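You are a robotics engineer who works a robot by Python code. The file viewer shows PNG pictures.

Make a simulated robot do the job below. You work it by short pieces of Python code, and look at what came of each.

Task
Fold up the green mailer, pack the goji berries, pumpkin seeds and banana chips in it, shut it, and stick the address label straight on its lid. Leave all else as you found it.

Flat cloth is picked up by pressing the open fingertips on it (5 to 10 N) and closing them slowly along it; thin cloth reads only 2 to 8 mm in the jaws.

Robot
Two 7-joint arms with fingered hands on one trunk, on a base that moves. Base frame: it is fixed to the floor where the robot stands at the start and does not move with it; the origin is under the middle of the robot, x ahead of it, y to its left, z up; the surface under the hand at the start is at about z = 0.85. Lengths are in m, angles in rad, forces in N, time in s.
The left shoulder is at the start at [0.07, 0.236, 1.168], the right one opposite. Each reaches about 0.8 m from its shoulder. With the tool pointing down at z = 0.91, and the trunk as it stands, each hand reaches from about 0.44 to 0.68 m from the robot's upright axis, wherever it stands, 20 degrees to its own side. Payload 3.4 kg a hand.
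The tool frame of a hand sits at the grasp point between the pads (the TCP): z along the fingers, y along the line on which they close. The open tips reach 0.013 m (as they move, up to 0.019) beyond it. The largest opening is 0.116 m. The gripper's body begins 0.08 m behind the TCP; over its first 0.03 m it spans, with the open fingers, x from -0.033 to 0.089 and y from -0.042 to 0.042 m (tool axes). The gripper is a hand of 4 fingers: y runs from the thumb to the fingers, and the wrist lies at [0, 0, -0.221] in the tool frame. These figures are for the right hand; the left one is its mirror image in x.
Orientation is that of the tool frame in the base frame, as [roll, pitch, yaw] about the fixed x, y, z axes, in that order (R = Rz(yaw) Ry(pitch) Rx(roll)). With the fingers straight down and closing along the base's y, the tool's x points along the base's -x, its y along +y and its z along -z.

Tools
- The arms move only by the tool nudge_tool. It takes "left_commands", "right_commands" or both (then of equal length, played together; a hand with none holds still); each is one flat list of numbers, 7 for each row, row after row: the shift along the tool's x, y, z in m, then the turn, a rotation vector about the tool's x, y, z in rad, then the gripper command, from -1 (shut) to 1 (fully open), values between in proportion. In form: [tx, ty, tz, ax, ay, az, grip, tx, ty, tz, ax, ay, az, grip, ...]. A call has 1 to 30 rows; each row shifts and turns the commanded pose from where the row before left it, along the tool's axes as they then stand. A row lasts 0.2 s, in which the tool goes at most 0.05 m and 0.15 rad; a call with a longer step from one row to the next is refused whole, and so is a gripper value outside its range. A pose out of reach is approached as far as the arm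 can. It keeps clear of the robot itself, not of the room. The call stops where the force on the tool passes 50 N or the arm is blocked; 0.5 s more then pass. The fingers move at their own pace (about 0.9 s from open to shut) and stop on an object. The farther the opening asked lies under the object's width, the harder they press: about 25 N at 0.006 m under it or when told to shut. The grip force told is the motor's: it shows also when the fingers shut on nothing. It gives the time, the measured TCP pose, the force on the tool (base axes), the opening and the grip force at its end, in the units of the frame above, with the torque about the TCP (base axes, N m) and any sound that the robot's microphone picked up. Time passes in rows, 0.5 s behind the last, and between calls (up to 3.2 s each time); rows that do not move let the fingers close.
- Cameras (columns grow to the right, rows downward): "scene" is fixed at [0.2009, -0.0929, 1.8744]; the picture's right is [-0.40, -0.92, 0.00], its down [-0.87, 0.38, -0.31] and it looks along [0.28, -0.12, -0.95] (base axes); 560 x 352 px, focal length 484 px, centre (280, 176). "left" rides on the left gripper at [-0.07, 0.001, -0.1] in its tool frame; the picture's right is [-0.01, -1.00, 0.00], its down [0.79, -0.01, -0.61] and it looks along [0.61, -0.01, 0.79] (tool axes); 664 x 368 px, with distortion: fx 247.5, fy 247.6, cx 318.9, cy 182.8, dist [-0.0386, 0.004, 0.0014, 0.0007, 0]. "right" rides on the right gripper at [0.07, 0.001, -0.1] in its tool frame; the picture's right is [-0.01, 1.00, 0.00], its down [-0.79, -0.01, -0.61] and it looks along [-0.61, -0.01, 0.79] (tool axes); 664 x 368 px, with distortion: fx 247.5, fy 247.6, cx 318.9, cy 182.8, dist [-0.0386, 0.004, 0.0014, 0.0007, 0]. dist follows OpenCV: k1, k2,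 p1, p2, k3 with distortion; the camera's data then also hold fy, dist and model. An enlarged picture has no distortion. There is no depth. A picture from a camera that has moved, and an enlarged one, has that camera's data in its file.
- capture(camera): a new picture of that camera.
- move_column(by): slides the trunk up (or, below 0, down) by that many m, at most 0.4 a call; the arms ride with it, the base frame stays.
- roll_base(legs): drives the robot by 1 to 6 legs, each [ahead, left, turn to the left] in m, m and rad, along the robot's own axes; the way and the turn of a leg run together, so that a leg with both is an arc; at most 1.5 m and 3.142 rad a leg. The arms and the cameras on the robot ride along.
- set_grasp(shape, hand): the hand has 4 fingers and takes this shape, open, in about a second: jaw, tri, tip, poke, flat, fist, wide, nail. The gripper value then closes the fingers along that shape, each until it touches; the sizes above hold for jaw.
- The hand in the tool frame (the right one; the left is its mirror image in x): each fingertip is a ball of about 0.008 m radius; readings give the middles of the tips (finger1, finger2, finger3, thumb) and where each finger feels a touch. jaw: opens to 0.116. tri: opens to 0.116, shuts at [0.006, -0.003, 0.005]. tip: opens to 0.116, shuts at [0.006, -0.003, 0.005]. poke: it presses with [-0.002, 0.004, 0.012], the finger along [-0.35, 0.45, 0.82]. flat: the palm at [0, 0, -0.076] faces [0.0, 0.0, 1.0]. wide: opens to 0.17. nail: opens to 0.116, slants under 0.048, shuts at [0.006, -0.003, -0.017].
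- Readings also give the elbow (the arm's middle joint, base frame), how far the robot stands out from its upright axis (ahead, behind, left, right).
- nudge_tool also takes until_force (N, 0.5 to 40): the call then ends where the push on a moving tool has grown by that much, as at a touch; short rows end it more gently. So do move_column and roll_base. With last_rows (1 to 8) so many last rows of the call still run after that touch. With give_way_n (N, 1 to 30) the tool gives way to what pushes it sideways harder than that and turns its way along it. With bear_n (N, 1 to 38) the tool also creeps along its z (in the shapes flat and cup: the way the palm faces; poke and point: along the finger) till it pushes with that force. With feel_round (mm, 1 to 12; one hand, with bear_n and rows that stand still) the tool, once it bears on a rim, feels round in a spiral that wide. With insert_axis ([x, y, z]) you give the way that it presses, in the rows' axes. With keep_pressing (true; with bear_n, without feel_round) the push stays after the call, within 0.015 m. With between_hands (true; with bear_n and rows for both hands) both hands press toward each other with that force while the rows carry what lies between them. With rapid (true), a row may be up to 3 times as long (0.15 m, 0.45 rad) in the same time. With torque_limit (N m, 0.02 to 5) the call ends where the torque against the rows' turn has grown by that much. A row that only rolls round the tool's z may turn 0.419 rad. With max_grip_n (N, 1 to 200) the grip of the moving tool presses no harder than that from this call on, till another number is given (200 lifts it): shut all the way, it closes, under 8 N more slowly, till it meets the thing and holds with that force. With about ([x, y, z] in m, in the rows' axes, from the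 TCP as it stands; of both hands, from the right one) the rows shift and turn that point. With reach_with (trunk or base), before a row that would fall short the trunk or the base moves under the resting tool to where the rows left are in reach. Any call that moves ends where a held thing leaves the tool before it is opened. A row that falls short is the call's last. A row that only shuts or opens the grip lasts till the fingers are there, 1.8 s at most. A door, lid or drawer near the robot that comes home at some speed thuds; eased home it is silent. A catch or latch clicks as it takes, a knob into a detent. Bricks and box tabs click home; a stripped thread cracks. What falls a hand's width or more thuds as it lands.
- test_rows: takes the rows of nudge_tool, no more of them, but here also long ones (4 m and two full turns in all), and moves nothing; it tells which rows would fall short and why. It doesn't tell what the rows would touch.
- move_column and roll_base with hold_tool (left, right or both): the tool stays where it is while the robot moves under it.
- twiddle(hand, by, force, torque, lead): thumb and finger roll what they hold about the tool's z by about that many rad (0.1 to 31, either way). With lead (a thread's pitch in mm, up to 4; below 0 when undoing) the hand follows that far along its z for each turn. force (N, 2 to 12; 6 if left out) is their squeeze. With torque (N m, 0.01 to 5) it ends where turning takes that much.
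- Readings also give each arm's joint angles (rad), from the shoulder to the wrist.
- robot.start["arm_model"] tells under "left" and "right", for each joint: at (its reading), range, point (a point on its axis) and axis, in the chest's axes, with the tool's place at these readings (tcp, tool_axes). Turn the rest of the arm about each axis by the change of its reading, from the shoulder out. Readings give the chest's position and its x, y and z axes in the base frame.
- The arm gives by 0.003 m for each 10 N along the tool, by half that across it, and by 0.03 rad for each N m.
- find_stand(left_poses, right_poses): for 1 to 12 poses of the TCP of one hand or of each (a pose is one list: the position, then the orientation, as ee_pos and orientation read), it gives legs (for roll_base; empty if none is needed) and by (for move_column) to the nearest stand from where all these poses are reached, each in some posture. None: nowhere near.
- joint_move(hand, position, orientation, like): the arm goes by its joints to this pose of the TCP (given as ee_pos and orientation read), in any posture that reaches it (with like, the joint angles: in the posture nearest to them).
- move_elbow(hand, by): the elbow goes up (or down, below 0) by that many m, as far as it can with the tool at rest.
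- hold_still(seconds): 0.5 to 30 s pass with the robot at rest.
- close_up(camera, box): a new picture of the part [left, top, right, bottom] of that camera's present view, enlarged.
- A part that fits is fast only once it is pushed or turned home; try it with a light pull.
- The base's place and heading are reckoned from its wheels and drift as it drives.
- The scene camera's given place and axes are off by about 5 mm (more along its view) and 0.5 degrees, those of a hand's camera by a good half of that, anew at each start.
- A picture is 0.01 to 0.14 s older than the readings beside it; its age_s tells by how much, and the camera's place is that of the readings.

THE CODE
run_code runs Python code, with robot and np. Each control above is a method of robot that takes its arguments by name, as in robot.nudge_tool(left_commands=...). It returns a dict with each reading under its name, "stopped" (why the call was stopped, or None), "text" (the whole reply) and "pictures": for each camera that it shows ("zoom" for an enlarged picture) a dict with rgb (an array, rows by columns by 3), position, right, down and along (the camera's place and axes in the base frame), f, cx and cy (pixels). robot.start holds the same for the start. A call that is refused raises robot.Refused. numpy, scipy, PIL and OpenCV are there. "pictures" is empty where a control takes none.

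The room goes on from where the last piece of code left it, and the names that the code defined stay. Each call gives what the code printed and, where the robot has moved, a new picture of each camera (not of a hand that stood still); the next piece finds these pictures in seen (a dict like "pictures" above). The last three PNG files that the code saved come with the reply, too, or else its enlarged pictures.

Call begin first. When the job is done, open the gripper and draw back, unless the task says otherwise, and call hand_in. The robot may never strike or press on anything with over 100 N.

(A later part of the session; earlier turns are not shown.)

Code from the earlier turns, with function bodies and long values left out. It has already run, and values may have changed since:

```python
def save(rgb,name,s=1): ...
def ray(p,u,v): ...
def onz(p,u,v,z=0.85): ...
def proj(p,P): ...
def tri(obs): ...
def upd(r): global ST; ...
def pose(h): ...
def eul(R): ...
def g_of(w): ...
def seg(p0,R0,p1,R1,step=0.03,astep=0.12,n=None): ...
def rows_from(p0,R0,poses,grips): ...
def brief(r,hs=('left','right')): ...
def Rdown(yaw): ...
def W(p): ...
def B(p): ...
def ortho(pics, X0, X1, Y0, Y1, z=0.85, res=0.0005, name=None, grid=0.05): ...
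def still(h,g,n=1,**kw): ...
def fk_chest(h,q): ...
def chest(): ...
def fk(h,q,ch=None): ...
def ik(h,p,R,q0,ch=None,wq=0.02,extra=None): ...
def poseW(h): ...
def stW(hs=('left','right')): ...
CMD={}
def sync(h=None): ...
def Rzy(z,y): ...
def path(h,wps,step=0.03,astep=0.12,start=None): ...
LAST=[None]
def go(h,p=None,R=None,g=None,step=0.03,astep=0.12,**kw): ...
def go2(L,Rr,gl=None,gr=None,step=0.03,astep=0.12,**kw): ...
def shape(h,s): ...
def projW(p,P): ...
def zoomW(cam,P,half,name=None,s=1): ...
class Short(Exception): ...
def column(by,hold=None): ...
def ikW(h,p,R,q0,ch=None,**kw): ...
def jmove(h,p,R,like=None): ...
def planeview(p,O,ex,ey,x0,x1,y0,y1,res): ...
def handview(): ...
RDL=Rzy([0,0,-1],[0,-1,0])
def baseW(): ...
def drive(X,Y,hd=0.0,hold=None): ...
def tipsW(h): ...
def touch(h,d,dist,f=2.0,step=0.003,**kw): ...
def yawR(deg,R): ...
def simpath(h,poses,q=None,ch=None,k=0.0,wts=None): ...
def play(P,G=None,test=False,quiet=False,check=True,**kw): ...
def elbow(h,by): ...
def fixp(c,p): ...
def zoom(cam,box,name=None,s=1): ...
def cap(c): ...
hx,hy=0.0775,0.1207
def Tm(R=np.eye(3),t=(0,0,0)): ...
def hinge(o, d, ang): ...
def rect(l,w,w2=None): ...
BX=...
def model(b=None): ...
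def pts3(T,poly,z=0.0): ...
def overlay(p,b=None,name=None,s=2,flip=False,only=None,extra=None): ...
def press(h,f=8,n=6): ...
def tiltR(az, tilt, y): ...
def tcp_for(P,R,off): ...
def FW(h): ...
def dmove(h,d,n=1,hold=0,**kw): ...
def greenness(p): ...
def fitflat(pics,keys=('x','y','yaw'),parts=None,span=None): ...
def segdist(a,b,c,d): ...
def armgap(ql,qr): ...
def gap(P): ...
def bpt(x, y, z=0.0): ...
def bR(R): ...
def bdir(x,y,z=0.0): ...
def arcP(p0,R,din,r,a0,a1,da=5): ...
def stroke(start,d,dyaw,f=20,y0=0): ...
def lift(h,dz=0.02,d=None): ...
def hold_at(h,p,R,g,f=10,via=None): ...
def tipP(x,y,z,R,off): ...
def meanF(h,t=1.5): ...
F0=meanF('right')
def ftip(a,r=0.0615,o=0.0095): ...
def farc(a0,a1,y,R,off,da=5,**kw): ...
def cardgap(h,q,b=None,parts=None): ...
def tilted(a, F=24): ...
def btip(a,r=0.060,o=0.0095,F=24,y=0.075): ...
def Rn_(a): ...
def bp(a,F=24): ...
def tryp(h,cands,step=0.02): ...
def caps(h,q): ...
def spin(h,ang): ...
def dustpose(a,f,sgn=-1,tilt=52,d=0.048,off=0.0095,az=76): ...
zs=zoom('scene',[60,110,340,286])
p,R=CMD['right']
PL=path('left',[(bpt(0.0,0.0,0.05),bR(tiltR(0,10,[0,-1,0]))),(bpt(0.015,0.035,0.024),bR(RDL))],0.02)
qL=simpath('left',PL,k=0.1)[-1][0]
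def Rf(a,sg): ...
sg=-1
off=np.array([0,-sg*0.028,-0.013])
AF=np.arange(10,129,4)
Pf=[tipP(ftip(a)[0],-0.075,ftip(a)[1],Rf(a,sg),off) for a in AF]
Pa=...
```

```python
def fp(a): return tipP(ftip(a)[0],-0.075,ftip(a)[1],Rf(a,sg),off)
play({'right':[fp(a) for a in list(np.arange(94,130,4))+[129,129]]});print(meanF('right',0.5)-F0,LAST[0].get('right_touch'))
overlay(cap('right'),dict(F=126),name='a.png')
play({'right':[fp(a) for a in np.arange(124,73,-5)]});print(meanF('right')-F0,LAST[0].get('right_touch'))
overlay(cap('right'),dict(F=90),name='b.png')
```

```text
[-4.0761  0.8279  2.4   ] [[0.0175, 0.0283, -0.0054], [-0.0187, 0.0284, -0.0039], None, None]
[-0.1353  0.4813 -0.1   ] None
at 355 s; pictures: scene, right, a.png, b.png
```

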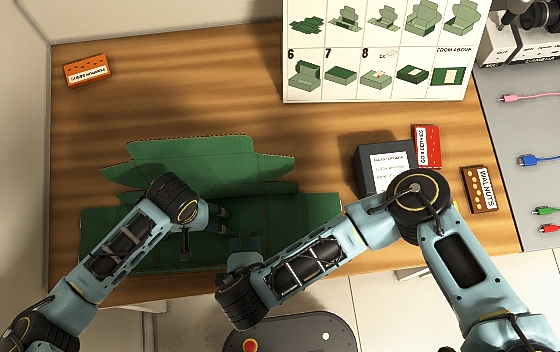

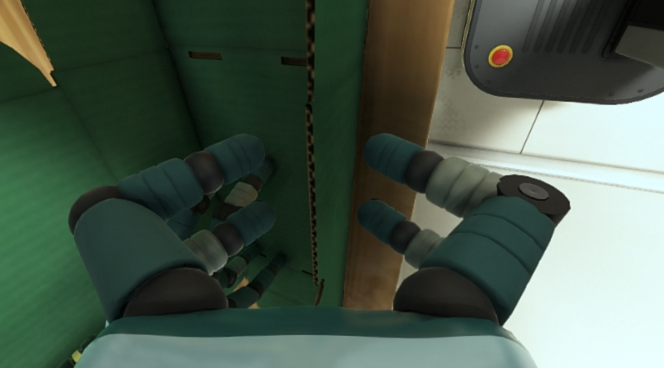

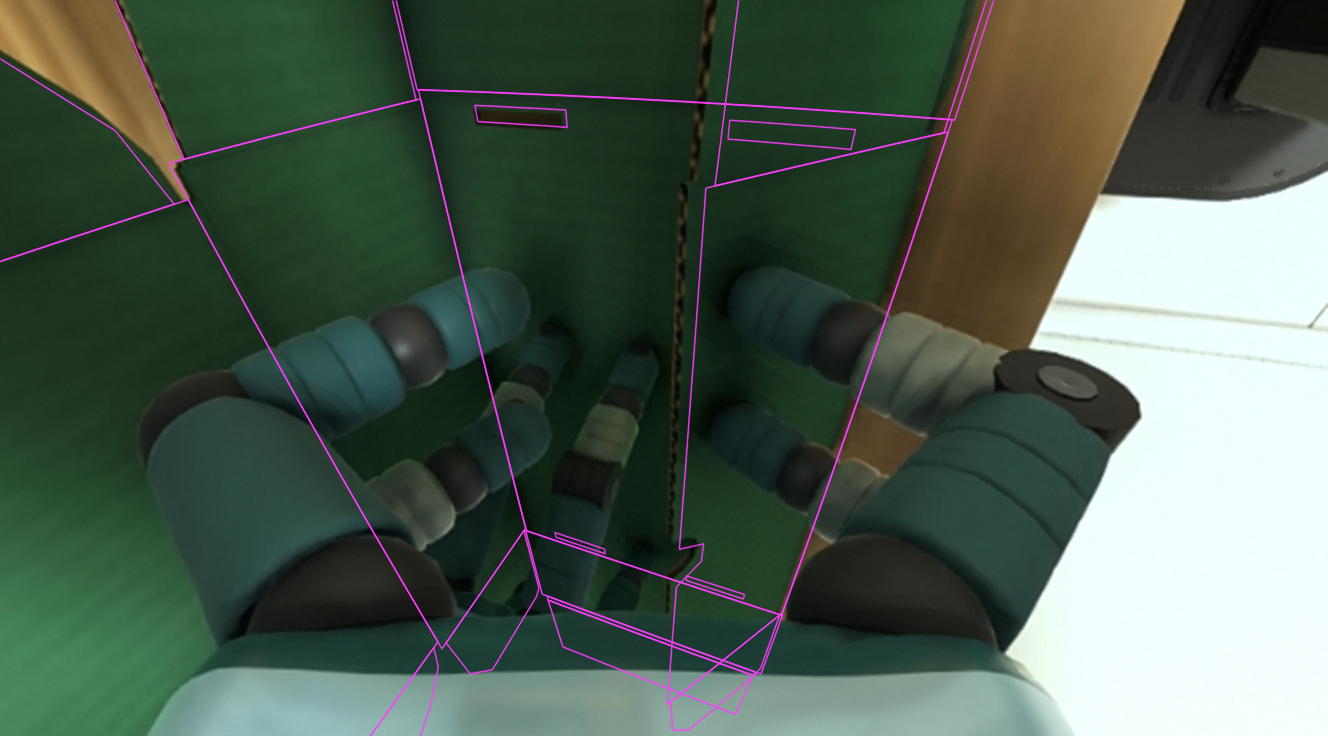

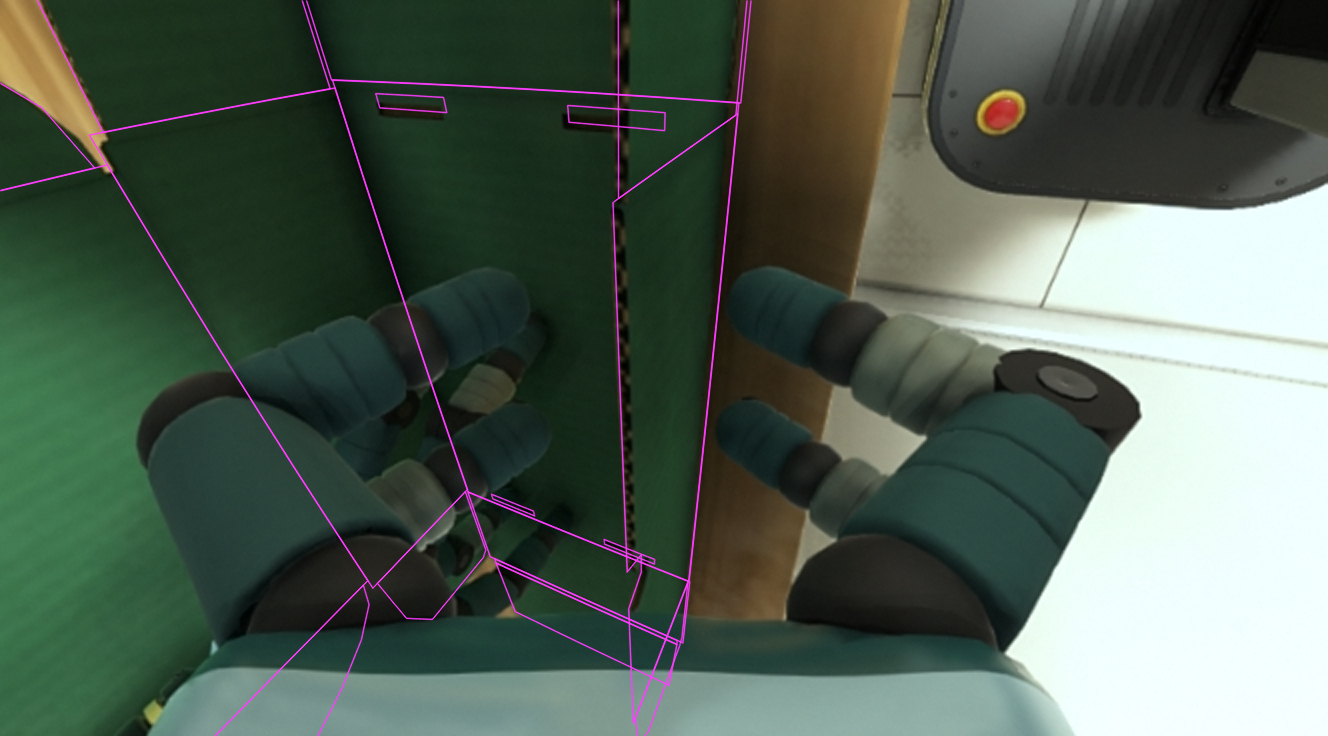

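```python
BX.update(F=89,Bk=86.5,lid=0)
p,R=CMD['right'];go('right',p+[0,0,0.05]);go('right',[0.36,-0.1,0.98],bR(tiltR(60,20,[-1,0.3,0])))
shape('right','jaw');still('right',-1)
CL=np.array([[sx*0.019,sy*0.008,0.005] for sx in(1,-1) for sy in(1,-1)])
def earpose(a,fb,sd,R,z=0.043,rc=None,o=0.0098):
    # fb: -1 front, +1 back ; sd: -1 right, +1 left
    t=np.radians(a);rc=rc or 0.05+0.007*np.clip((a-90)/40,0,1)
    H=bpt(fb*hx,sd*0.118,z);d=bdir(-fb*np.sin(t),sd*np.cos(t));n=bdir(fb*np.cos(t),sd*np.sin(t))
    c=CL@R.T;cm=c.mean(0)
    return (H+rc*d+(o-((c-cm)@n).min())*n-cm,R)
RE=bR(tiltR(90,50,[0,1,0]))
Pe=[earpose(a,-1,-1,RE) for a in np.linspace(-12,133,25)]
Pa=path('right',[(Pe[0][0]+bdir(0,-0.02,0.06),RE),Pe[0]],0.02)
if play({'right':Pa+Pe},test=True):
    print(gap({'right':Pa+Pe}))
    play({'right':Pa});play({'right':Pe});print(meanF('right',0.5)-F0,LAST[0].get('right_touch'))
    overlay(zoom('scene',[170,160,370,286]),dict(eFR=133),name='a.png')
    play({'right':[earpose(a,-1,-1,RE) for a in np.linspace(125,65,8)]})
    overlay(zoom('scene',[170,160,370,286]),dict(eFR=92),name='b.png')
stW()
```

```text
test: every row is in reach
0.083
[ 1.1521 -0.4033  0.1   ] None
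  left p [0.4563 0.1092 0.8633] y [-0.07 -1.    0.  ] z [ 0. -0. -1.] F [ 1.6  1.3 21.1] op 0.1154 elb [0.241 0.326 1.104] q [ 0.48  0.68 -0.92  1.8   0.78 -1.57 -0.8 ]
  right p [ 0.3841 -0.0833  0.894 ] y [0.04 0.64 0.77] z [ 0.05  0.76 -0.64] F [-0.3 -0.8 -0.1] op 0.0 elb [ 0.252 -0.501  1.168] q [ 0.81  0.92 -1.61  1.97  1.47 -0.41 -0.77]
at 376 s; pictures: scene, right, a.png, b.png
```

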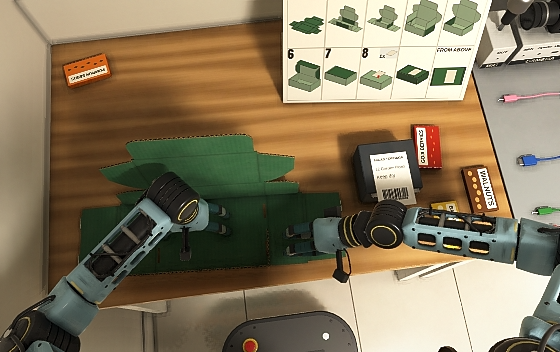

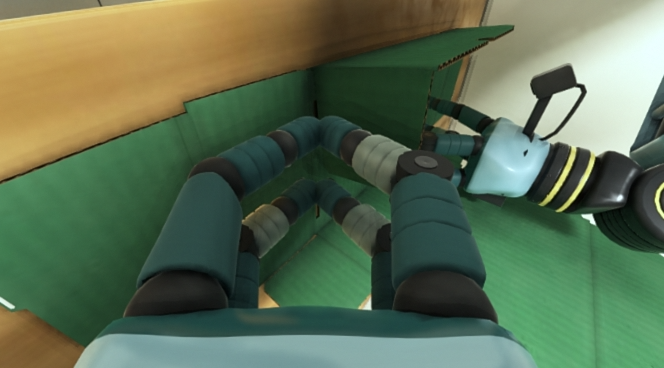

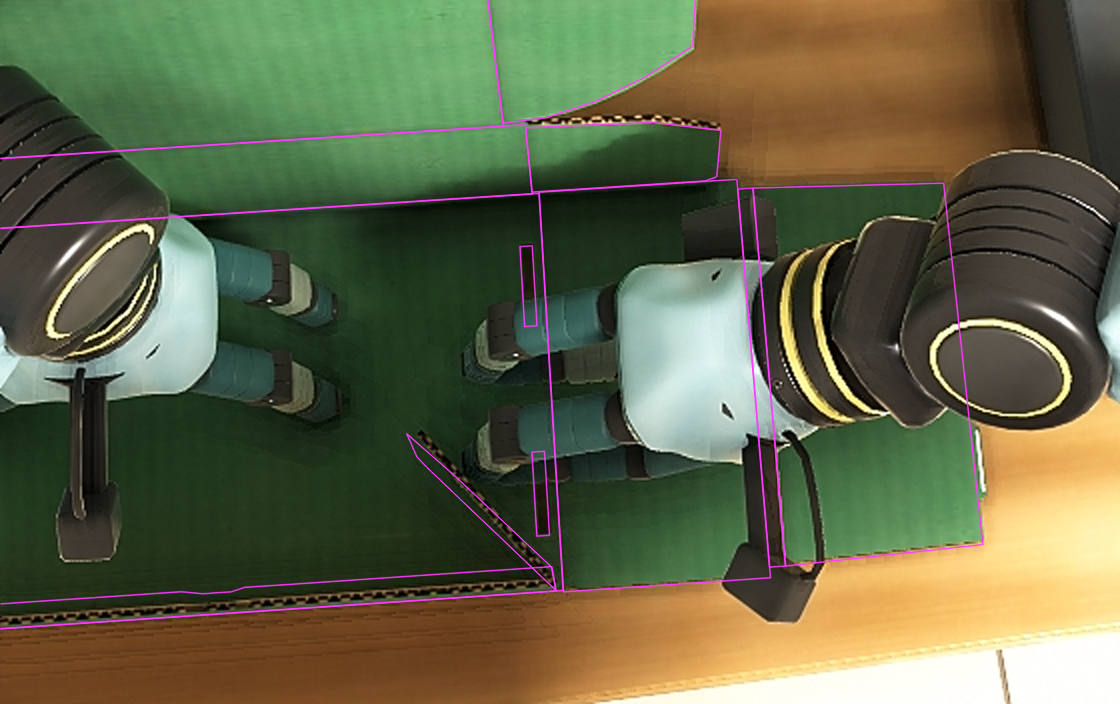

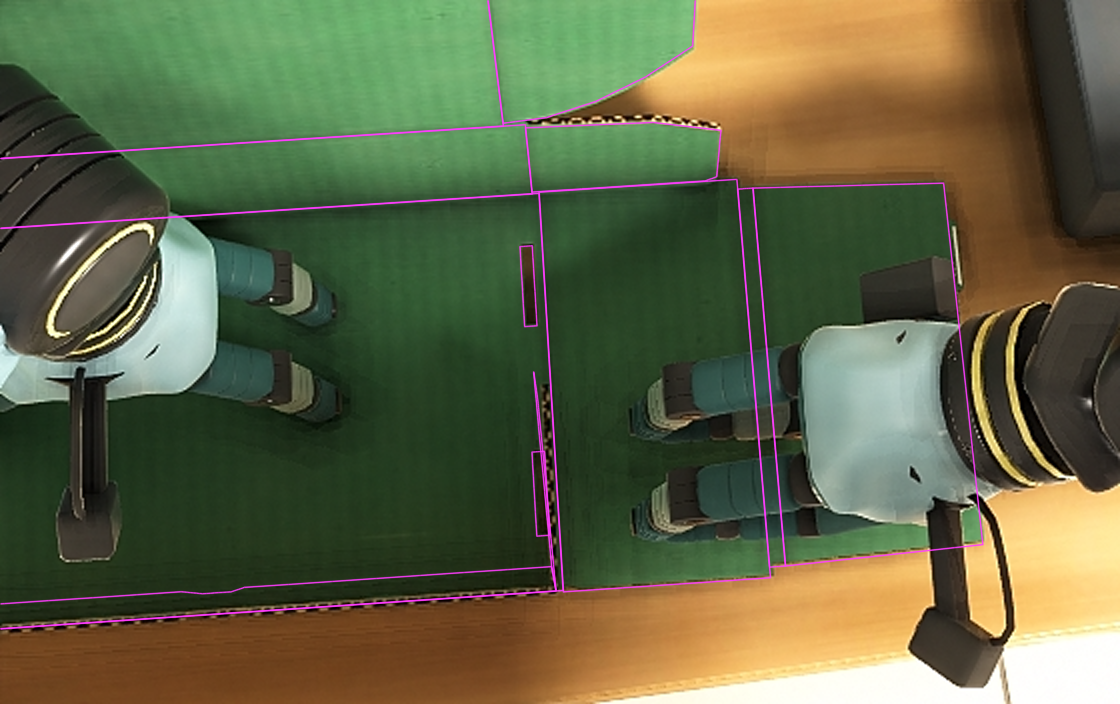

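```python
z1=zoom('scene',[190,220,300,289]);overlay(z1,dict(F=83,eFR=89),name='a.png')
upd(robot.hold_still(seconds=20))
z2=zoom('scene',[190,220,300,289]);overlay(z2,dict(F=83,eFR=89),name='b.png')
z=zoom('right',[280,0,600,177]);overlay(z,dict(F=83,eFR=89),name='c.png')
```

```text
at 399 s; pictures: scene, a.png, b.png, c.png
```

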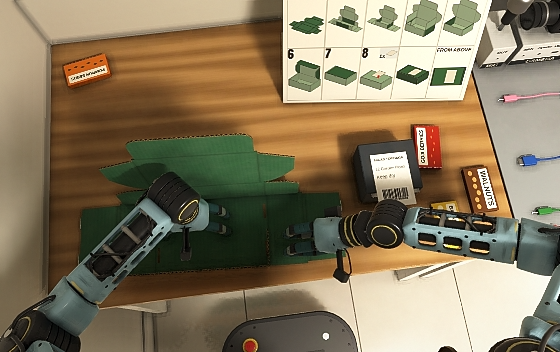

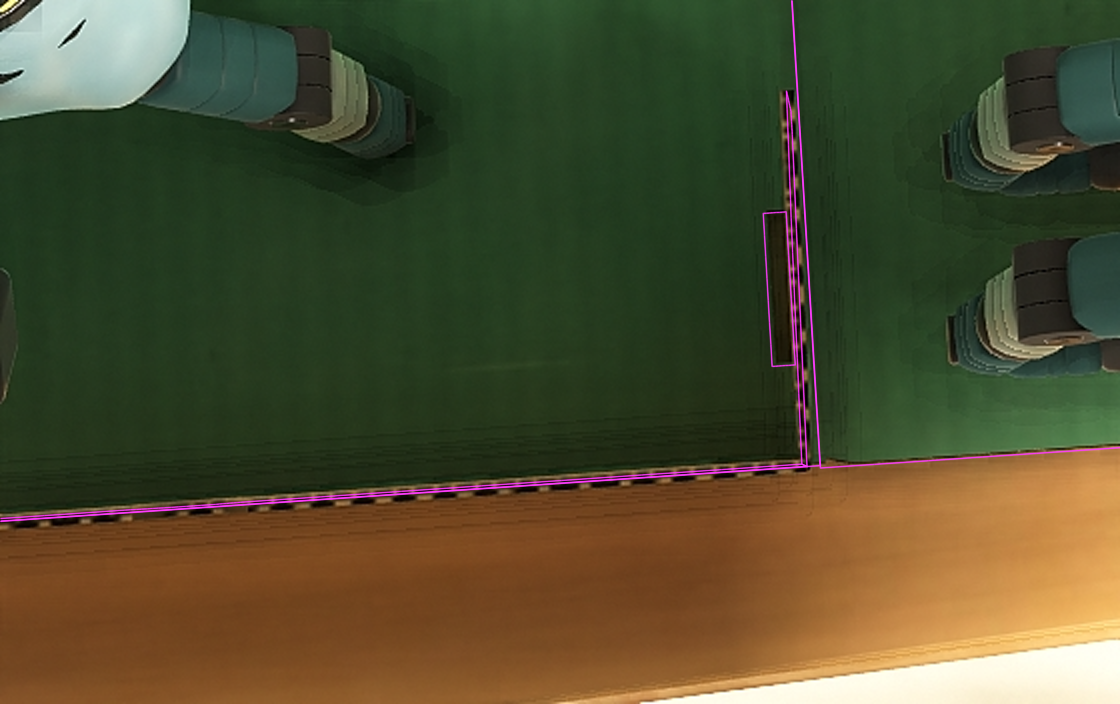

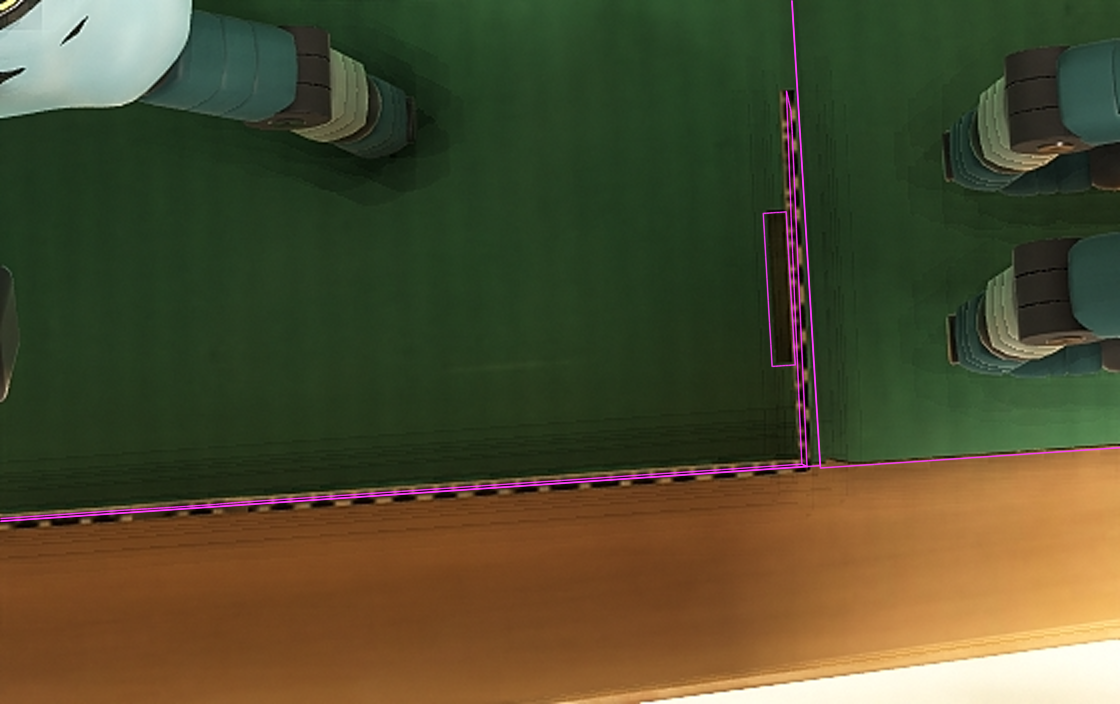

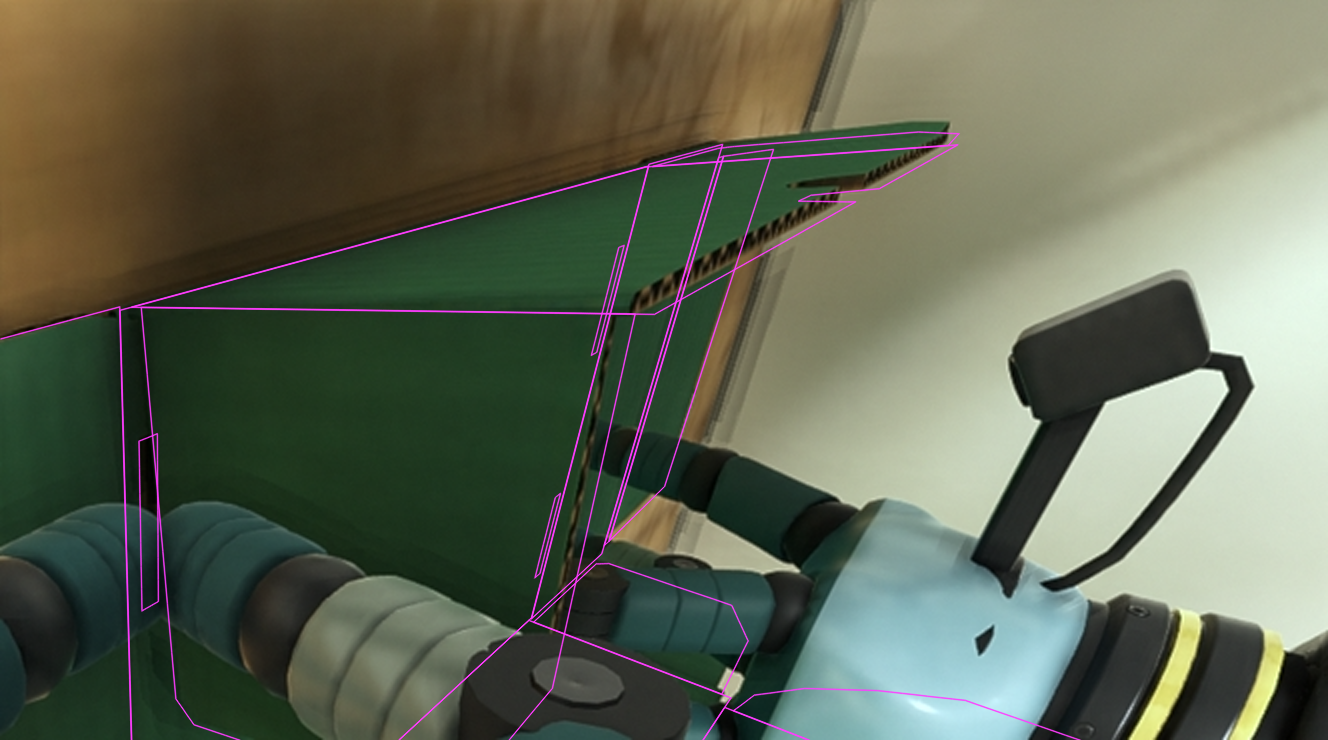

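```python
BX.update(F=82.5,eFR=89)
Pe=[earpose(a,1,-1,RE) for a in np.linspace(-18,135,26)]
bk=-RE[:,2]*0.068
Pa=path('right',[(CMD['right'][0]+bk+bdir(0,-0.015),RE),(Pe[0][0]+bk,RE),Pe[0]],0.02)
if play({'right':Pa+Pe},test=True):
    print(gap({'right':Pa+Pe}))
    play({'right':Pa});play({'right':Pe});print(meanF('right',0.5)-F0,LAST[0].get('right_touch'))
    overlay(zoom('scene',[170,150,370,276]),dict(eBR=135),name='a.png')
    play({'right':[earpose(a,1,-1,RE) for a in np.linspace(125,65,8)]})
    go('right',CMD['right'][0]+bdir(-0.04,-0.03,0.03))
    overlay(zoom('scene',[170,150,370,276]),dict(eBR=92),name='b.png')
stW()
```

```text
test: every row is in reach
0.077
[ 0.2196 -0.0421 -0.1   ] None
  left p [0.4564 0.1092 0.8634] y [-0.07 -1.    0.  ] z [ 0. -0. -1.] F [-0.5  0.9 22.7] op 0.1154 elb [0.238 0.323 1.105] q [ 0.48  0.68 -0.92  1.8   0.78 -1.57 -0.79]
  right p [ 0.4252 -0.1194  0.9257] y [0.04 0.64 0.77] z [ 0.05  0.76 -0.64] F [ 0.5 -1.  -0.2] op 0.0 elb [ 0.251 -0.516  1.189] q [ 0.9   0.99 -1.55  1.93  1.76 -0.52 -1.  ]
at 416 s; pictures: scene, right, a.png, b.png
```

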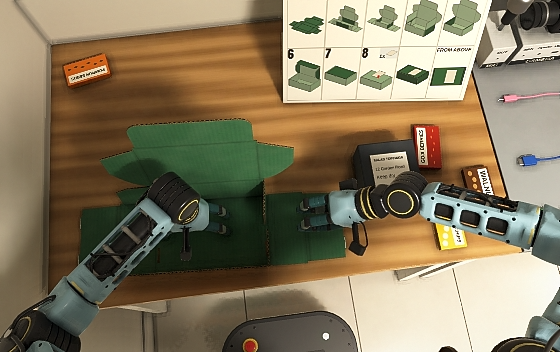

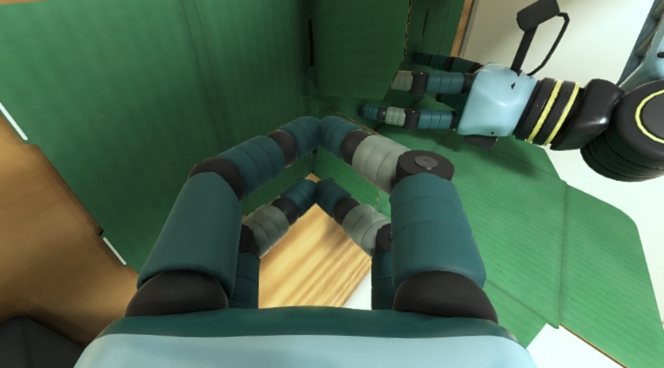

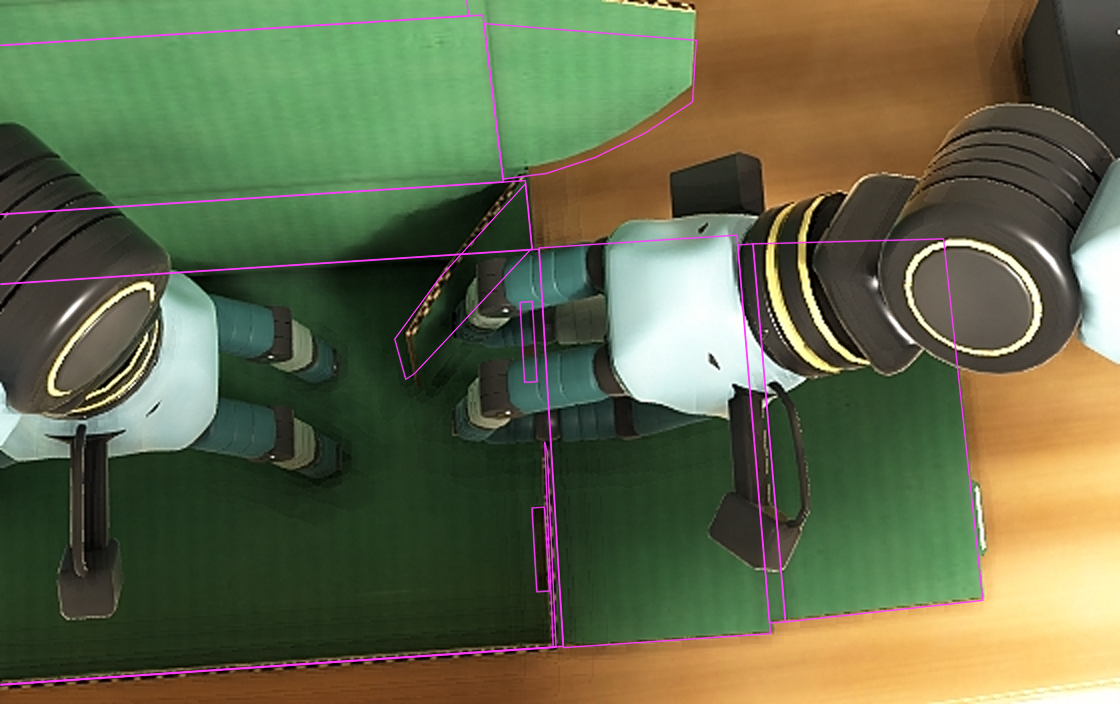

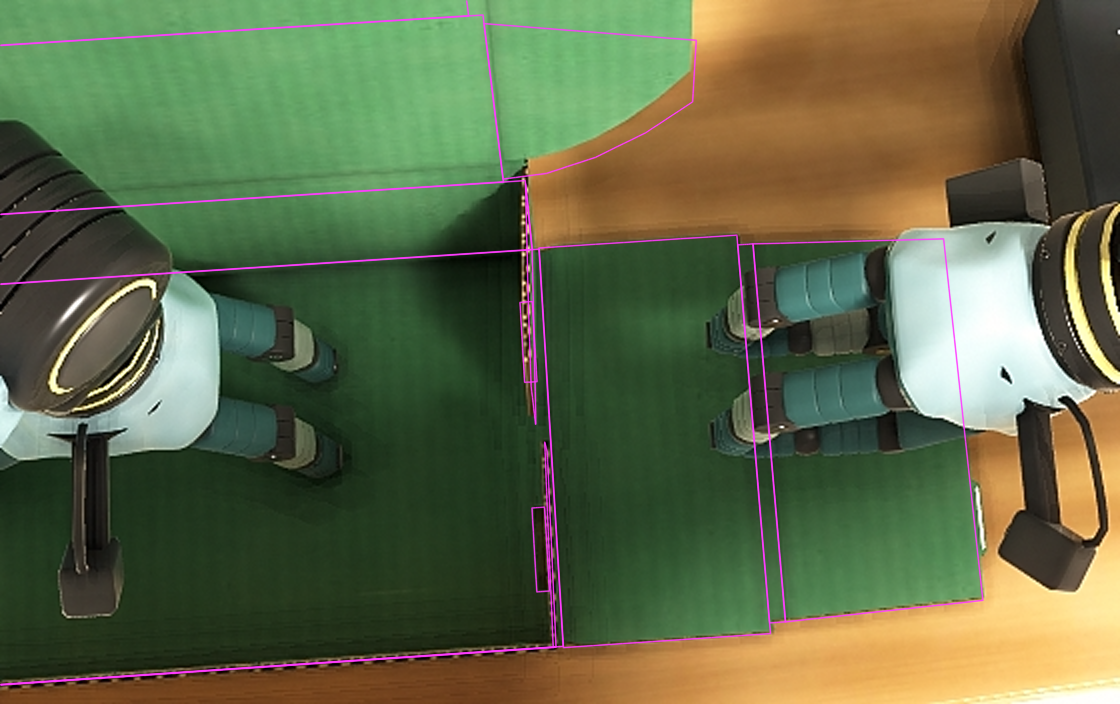

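```python
BX.update(Bk=80,eBR=91)
def wallpush(a,fb,y,R,z=0.058):
    t=np.radians(a);P=bpt(fb*(hx+z*np.cos(t)),y,z*np.sin(t)+0.001);n=bdir(fb,0);c=CL@R.T;cm=c.mean(0)
    return (P+(0.0095-((c-cm)@n).min())*n-cm,R)
w0=wallpush(72,-1,-0.098,RE)
play({'right':path('right',[(w0[0]+bdir(0,-0.06,0.01),RE),w0],0.02)})
for a in (86,90,93,96):
    go('right',*wallpush(a,-1,-0.098,RE),step=0.005);print(a,meanF('right',0.5)-F0)
overlay(zoom('scene',[190,220,300,289]),dict(F=90),name='a.png')
go('right',*w0,step=0.005)
overlay(zoom('scene',[190,220,300,289]),dict(F=90),name='b.png')
```

```text
86 [-0.2014  1.086  -0.5   ]
90 [-0.7941  0.6078 -0.3   ]
93 [-0.7582 -0.6286 -0.6   ]
96 [-4.6178 -0.5709 -0.7   ]
at 428 s; pictures: scene, right, a.png, b.png
```

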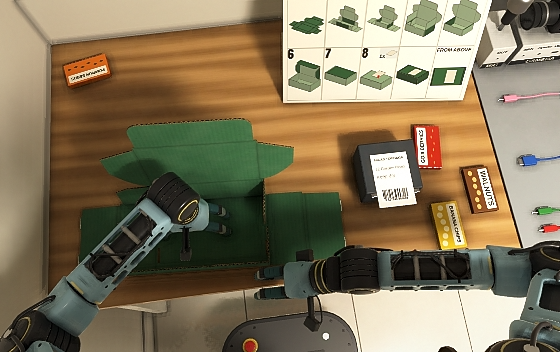

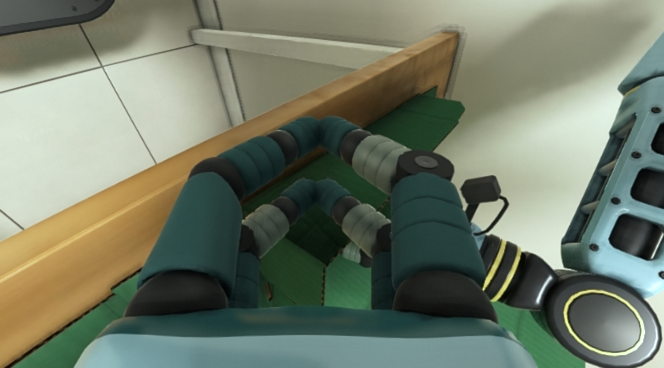

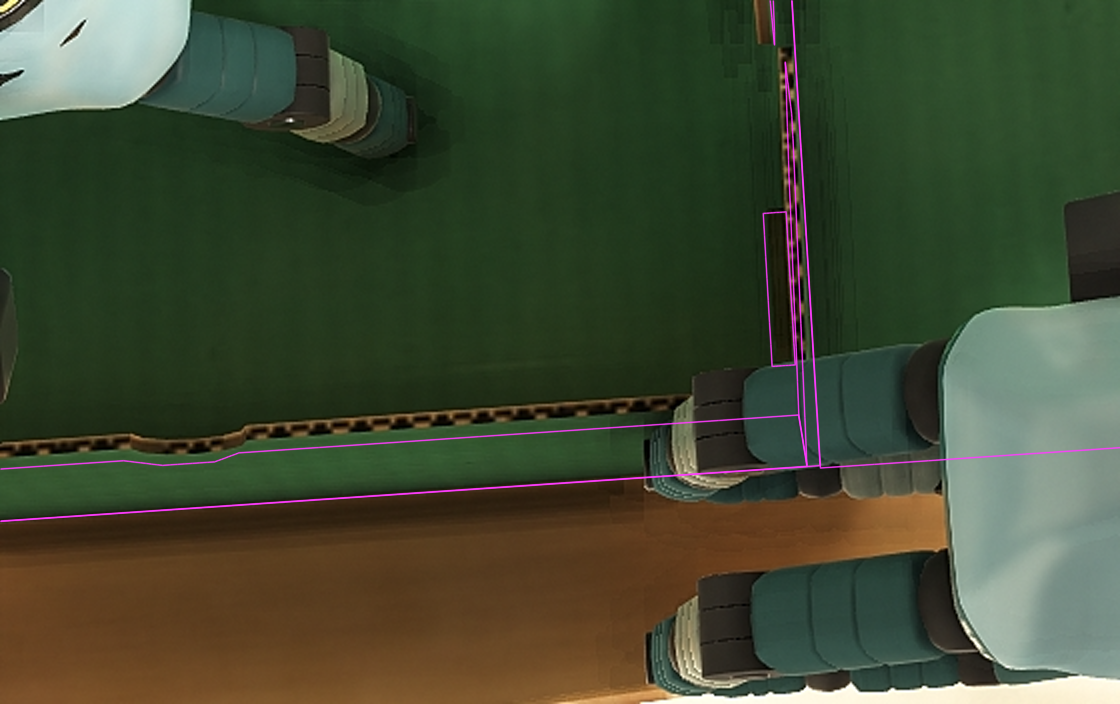

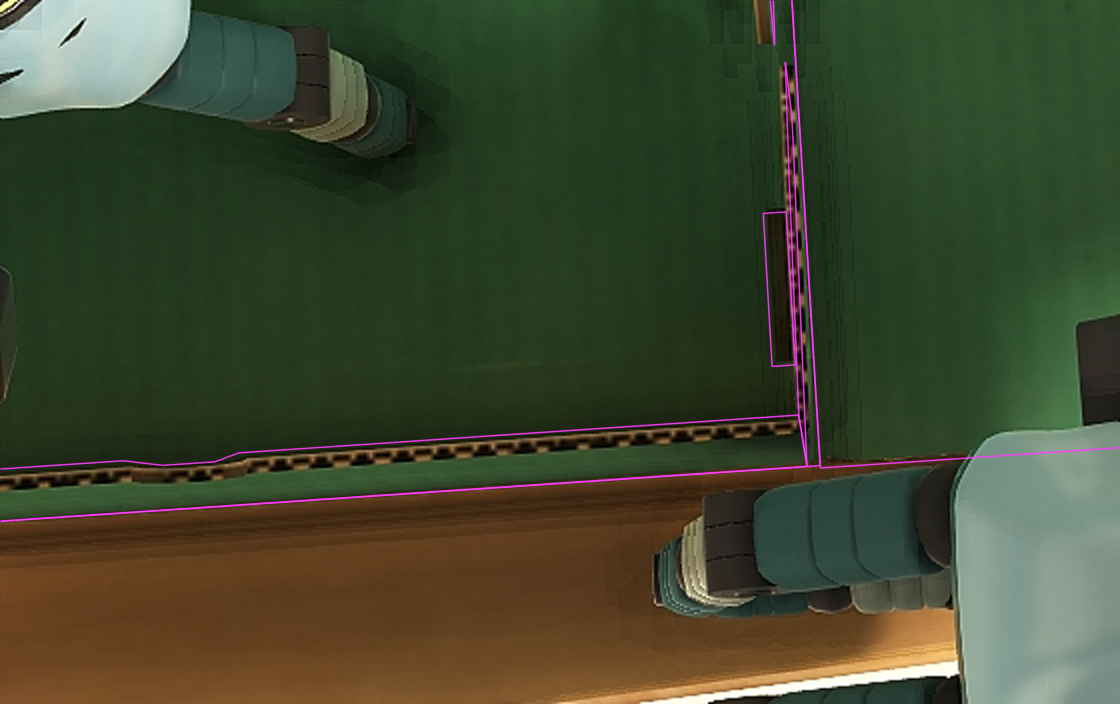

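```python
BX.update(F=88)
w1=wallpush(66,1,-0.099,RE,z=0.05)
P=path('right',[(CMD['right'][0]+bdir(0,-0.07,0.03),RE),(w1[0]+bdir(0,-0.11,0.07),RE),(w1[0]+bdir(0,-0.04,0.0),RE),w1],0.02)
print([(p-RE[:,2]*0.221).round(3) for p,R in P[::4]])
play({'right':P})
for a in (82,88,92):
    go('right',*wallpush(a,1,-0.099,RE,z=0.05),step=0.005);f=meanF('right',0.5)-F0;print(a,f)
    if f[0]>3: break
overlay(zoom('scene',[170,120,370,246]),dict(Bk=90),name='a.png')
play({'right':path('right',[w1,(w1[0]+bdir(0,-0.04,0.0),RE),(w1[0]+bdir(0,-0.11,0.07),RE),([0.42,-0.2,1.02],RE)],0.02)})
overlay(zoom('scene',[170,120,370,246]),dict(Bk=87),name='b.png')
```

```text
[array([ 0.294, -0.204,  1.059]), array([ 0.309, -0.261,  1.084]), array([ 0.385, -0.279,  1.093]), array([ 0.461, -0.297,  1.103]), array([ 0.537, -0.315,  1.112]), array([ 0.541, -0.259,  1.056]), array([ 0.544, -0.205,  1.042])]
82 [ 0.5958  1.2062 -0.4   ]
88 [ 0.1925  0.0541 -0.4   ]
92 [ 0.4845  0.8633 -0.9   ]
at 444 s; pictures: scene, right, a.png, b.png
```

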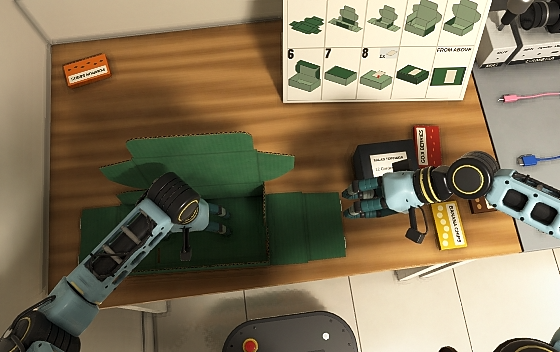

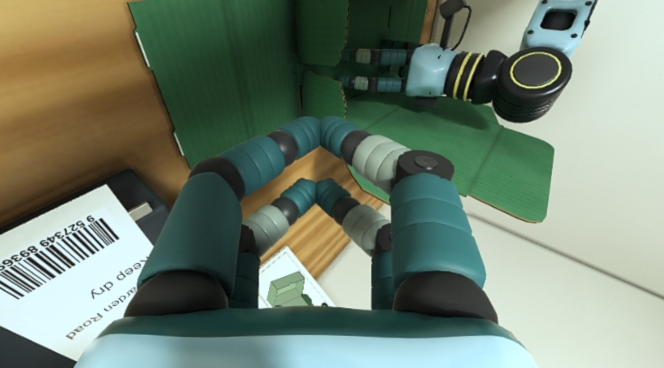

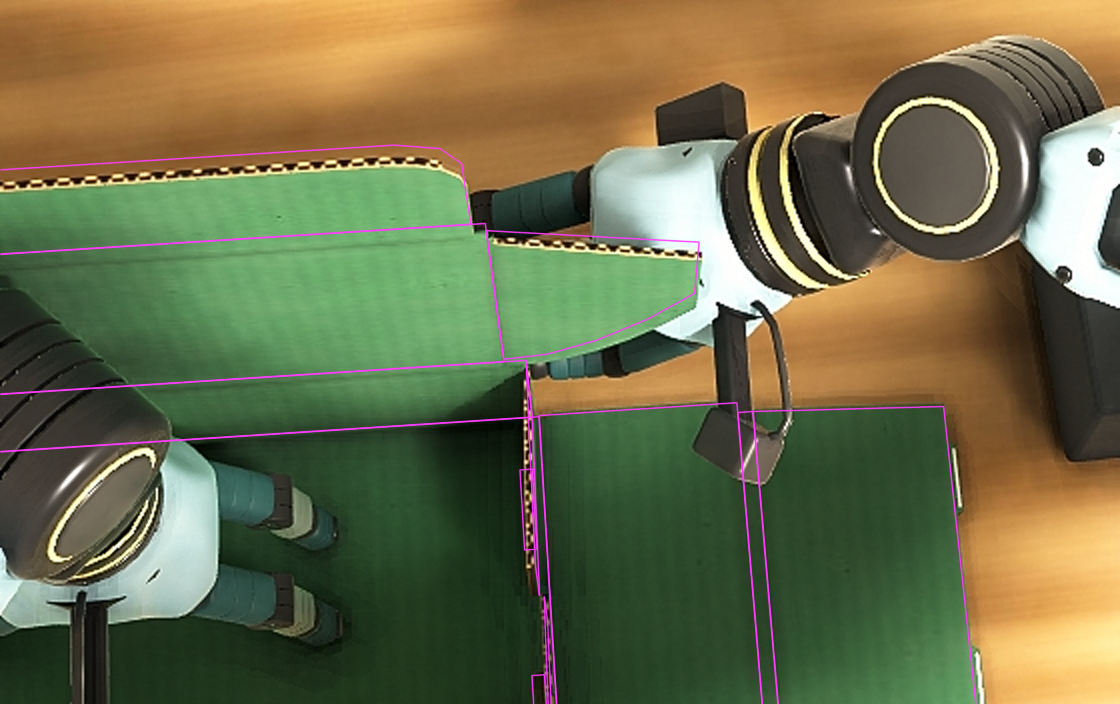

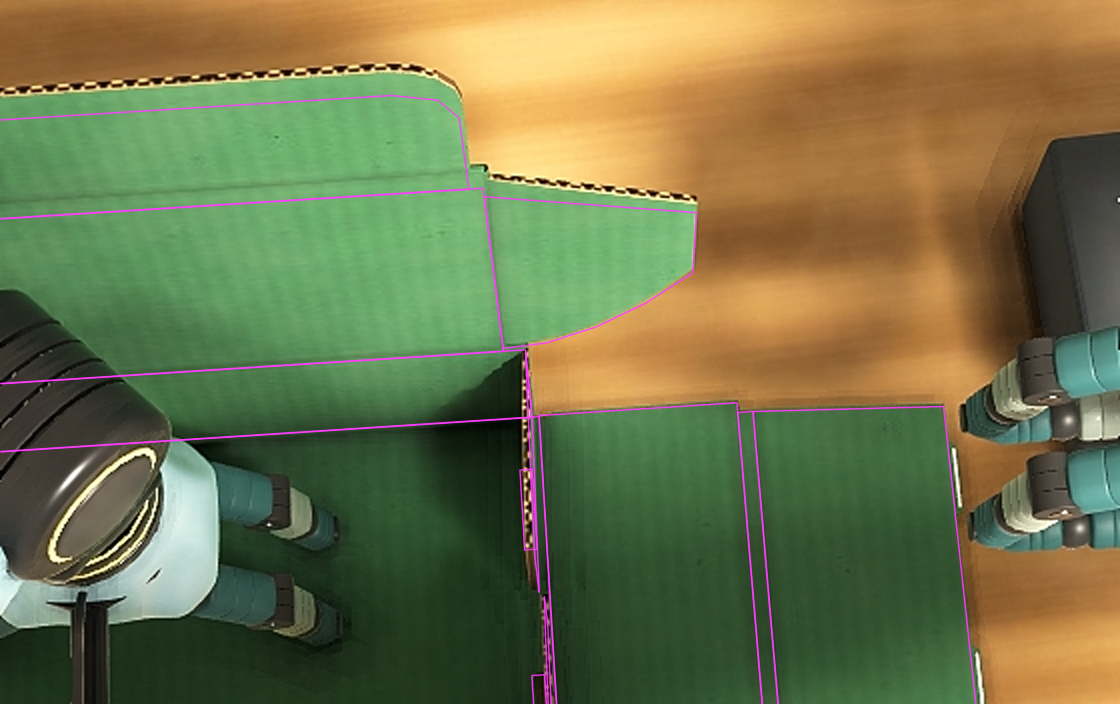

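```python
BX.update(Bk=86.5,lid=-1)
lift('left',0.02)
drive(-0.03,-0.09,hold='left');stW()
go('left',bpt(0.02,0.0,0.024),bR(RDL),step=0.015)
touch('left',[0,0,-1],0.02,2,quiet=True);press('left',22,4)
p,R=CMD['left'];go('left',p+[-0.07,-0.01,0],yawR(4,R),step=0.008,bear_n=22);stW()
BX.update(x=BX['x']-0.058,y=BX['y']-0.008,yaw=-1)
zs=zoom('scene',[50,120,380,327]);fitflat([zs],parts=['sL','sR','iL','iR','rL','rR']);overlay(zs,name='a.png')
overlay(cap('left'),name='b.png',flip=True)
```

```text
drive None (array([-0.0265, -0.0902]), np.float64(-0.0009833074368902905)) [0.534, 0.263, 0.447, 0.563]
  left p [0.4568 0.1095 0.8742] y [-0.07 -1.   -0.  ] z [ 0.  0. -1.] F [ 0.7 -0.1  0.4] op 0.116 elb [0.202 0.281 1.116] q [ 0.65  0.59 -0.89  1.52  0.84 -1.56 -0.98]
  right p [ 0.345  -0.2223  1.019 ] y [0.04 0.64 0.77] z [ 0.05  0.76 -0.64] F [ 0.6  0.9 -0.2] op 0.0 elb [ 0.114 -0.589  1.255] q [ 0.99  1.35 -1.41  2.14  2.04 -0.73 -1.14]
  left p [0.3904 0.063  0.8635] y [ 0. -1. -0.] z [ 0.01  0.   -1.  ] F [10.   1.9 23.1] op 0.1162 elb [0.174 0.281 1.097] q [ 0.51  0.6  -0.93  1.76  0.74 -1.59 -0.71]
  right p [ 0.3445 -0.2228  1.0182] y [0.04 0.64 0.77] z [ 0.05  0.76 -0.64] F [ 1.2  0.5 -0.4] op 0.0 elb [ 0.117 -0.585  1.25 ] q [ 0.99  1.35 -1.41  2.14  2.04 -0.73 -1.14]
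fit {'x': np.float64(0.3737), 'y': np.float64(0.0633), 'yaw': np.float64(-0.0657)} 33.70941925048828
at 458 s; pictures: scene, right, left, a.png, b.png
```

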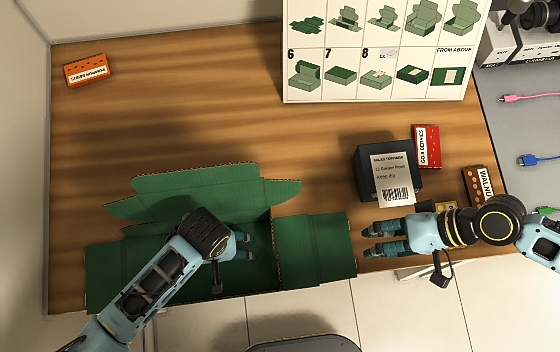

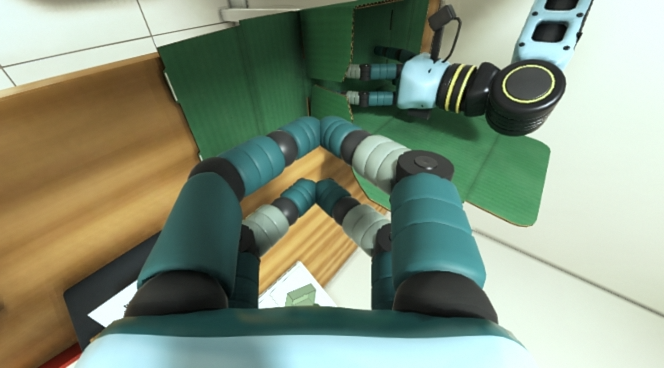

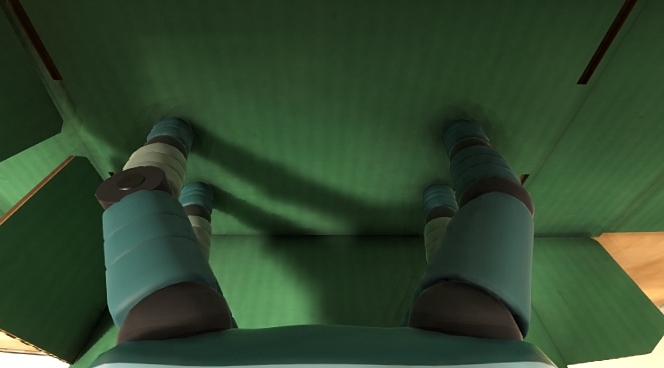

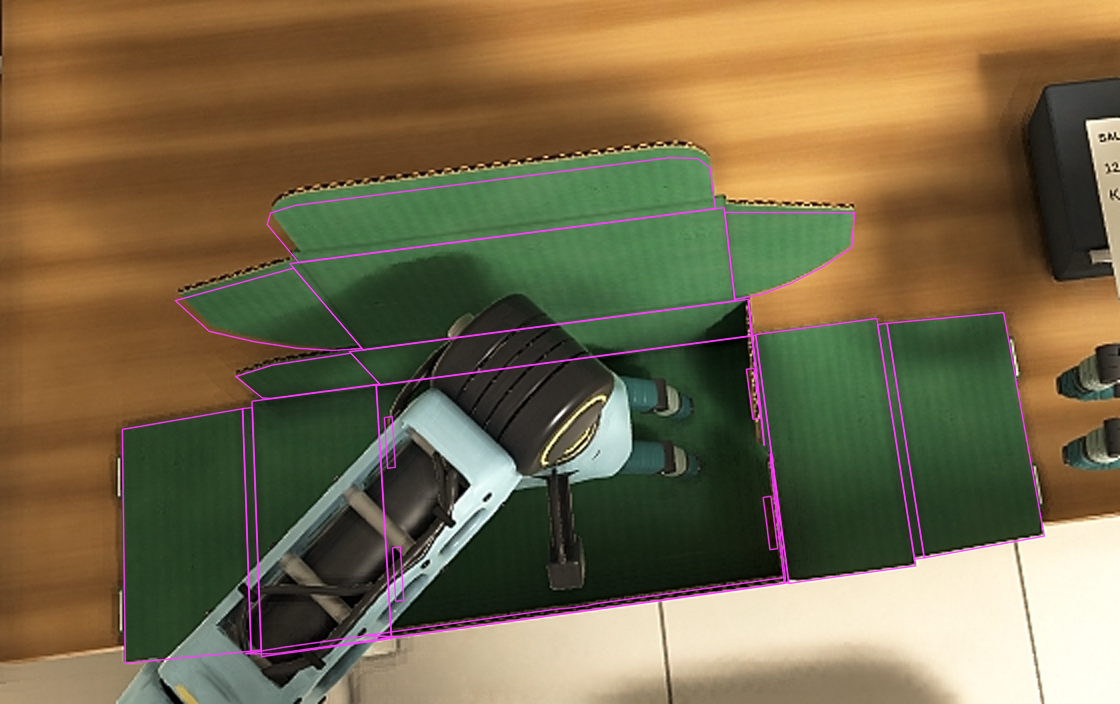

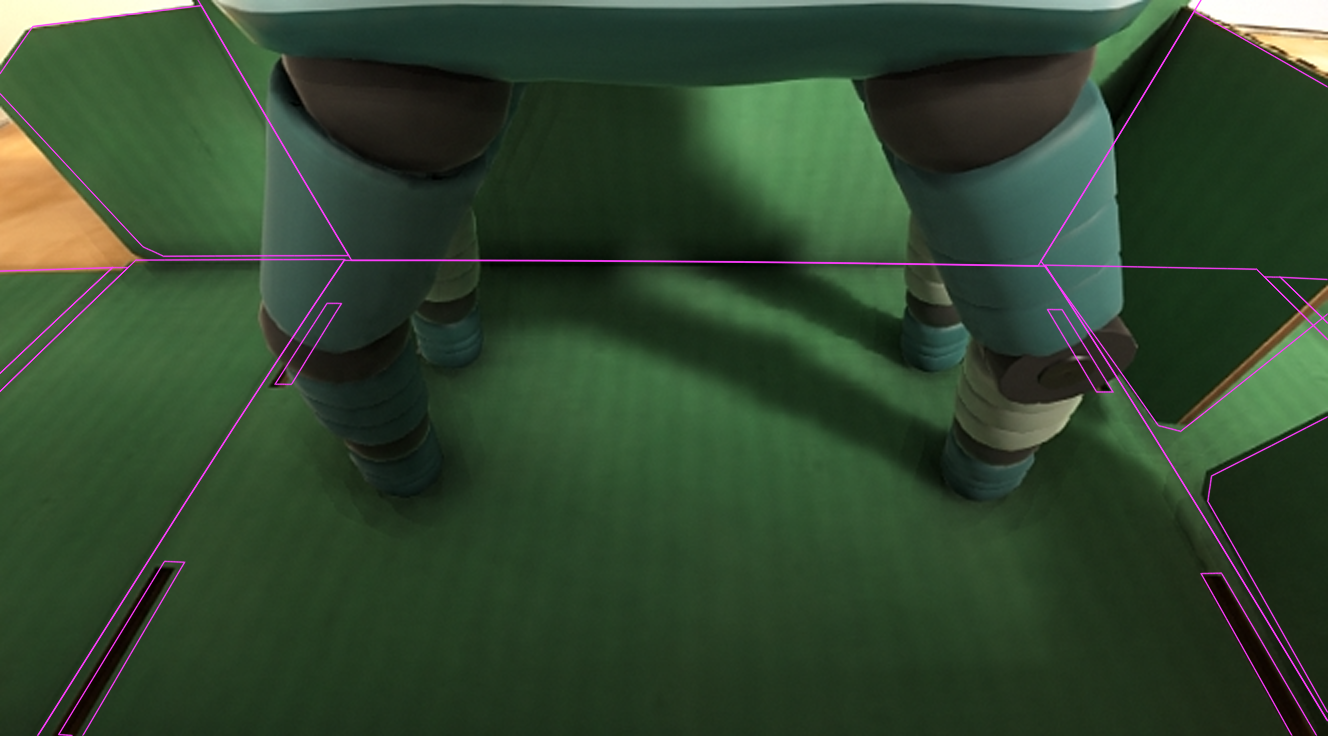

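```python
dmove('left',[-0.016,0,0],3,bear_n=22);lift('left',0.02)
BX.update(x=BX['x']-0.015)
go('left',bpt(0.008,0.045,0.025),bR(RDL),g_of(0.0),step=0.015)
zs=zoom('scene',[50,120,380,327]);fitflat([zs],parts=['sL','sR','iL','iR','rL','rR']);overlay(zs,name='a.png')
touch('left',[0,0,-1],0.02,2,quiet=True);press('left',22,4);stW()
```

```text
fit {'x': np.float64(0.3677), 'y': np.float64(0.0635), 'yaw': np.float64(0.0833)} 32.164344787597656
  left p [0.3663 0.106  0.8664] y [ 0.   -1.    0.01] z [ 0.01 -0.01 -1.  ] F [-2.2 -1.3 21.6] op 0.0 elb [0.146 0.317 1.112] q [ 0.42  0.76 -0.88  1.88  0.8  -1.55 -0.74]
  right p [ 0.3438 -0.2245  1.0182] y [0.04 0.64 0.77] z [ 0.05  0.76 -0.64] F [-0.2 -1.1 -1. ] op 0.0 elb [ 0.115 -0.586  1.252] q [ 0.99  1.35 -1.41  2.14  2.04 -0.73 -1.14]
at 468 s; pictures: scene, left, a.png
```

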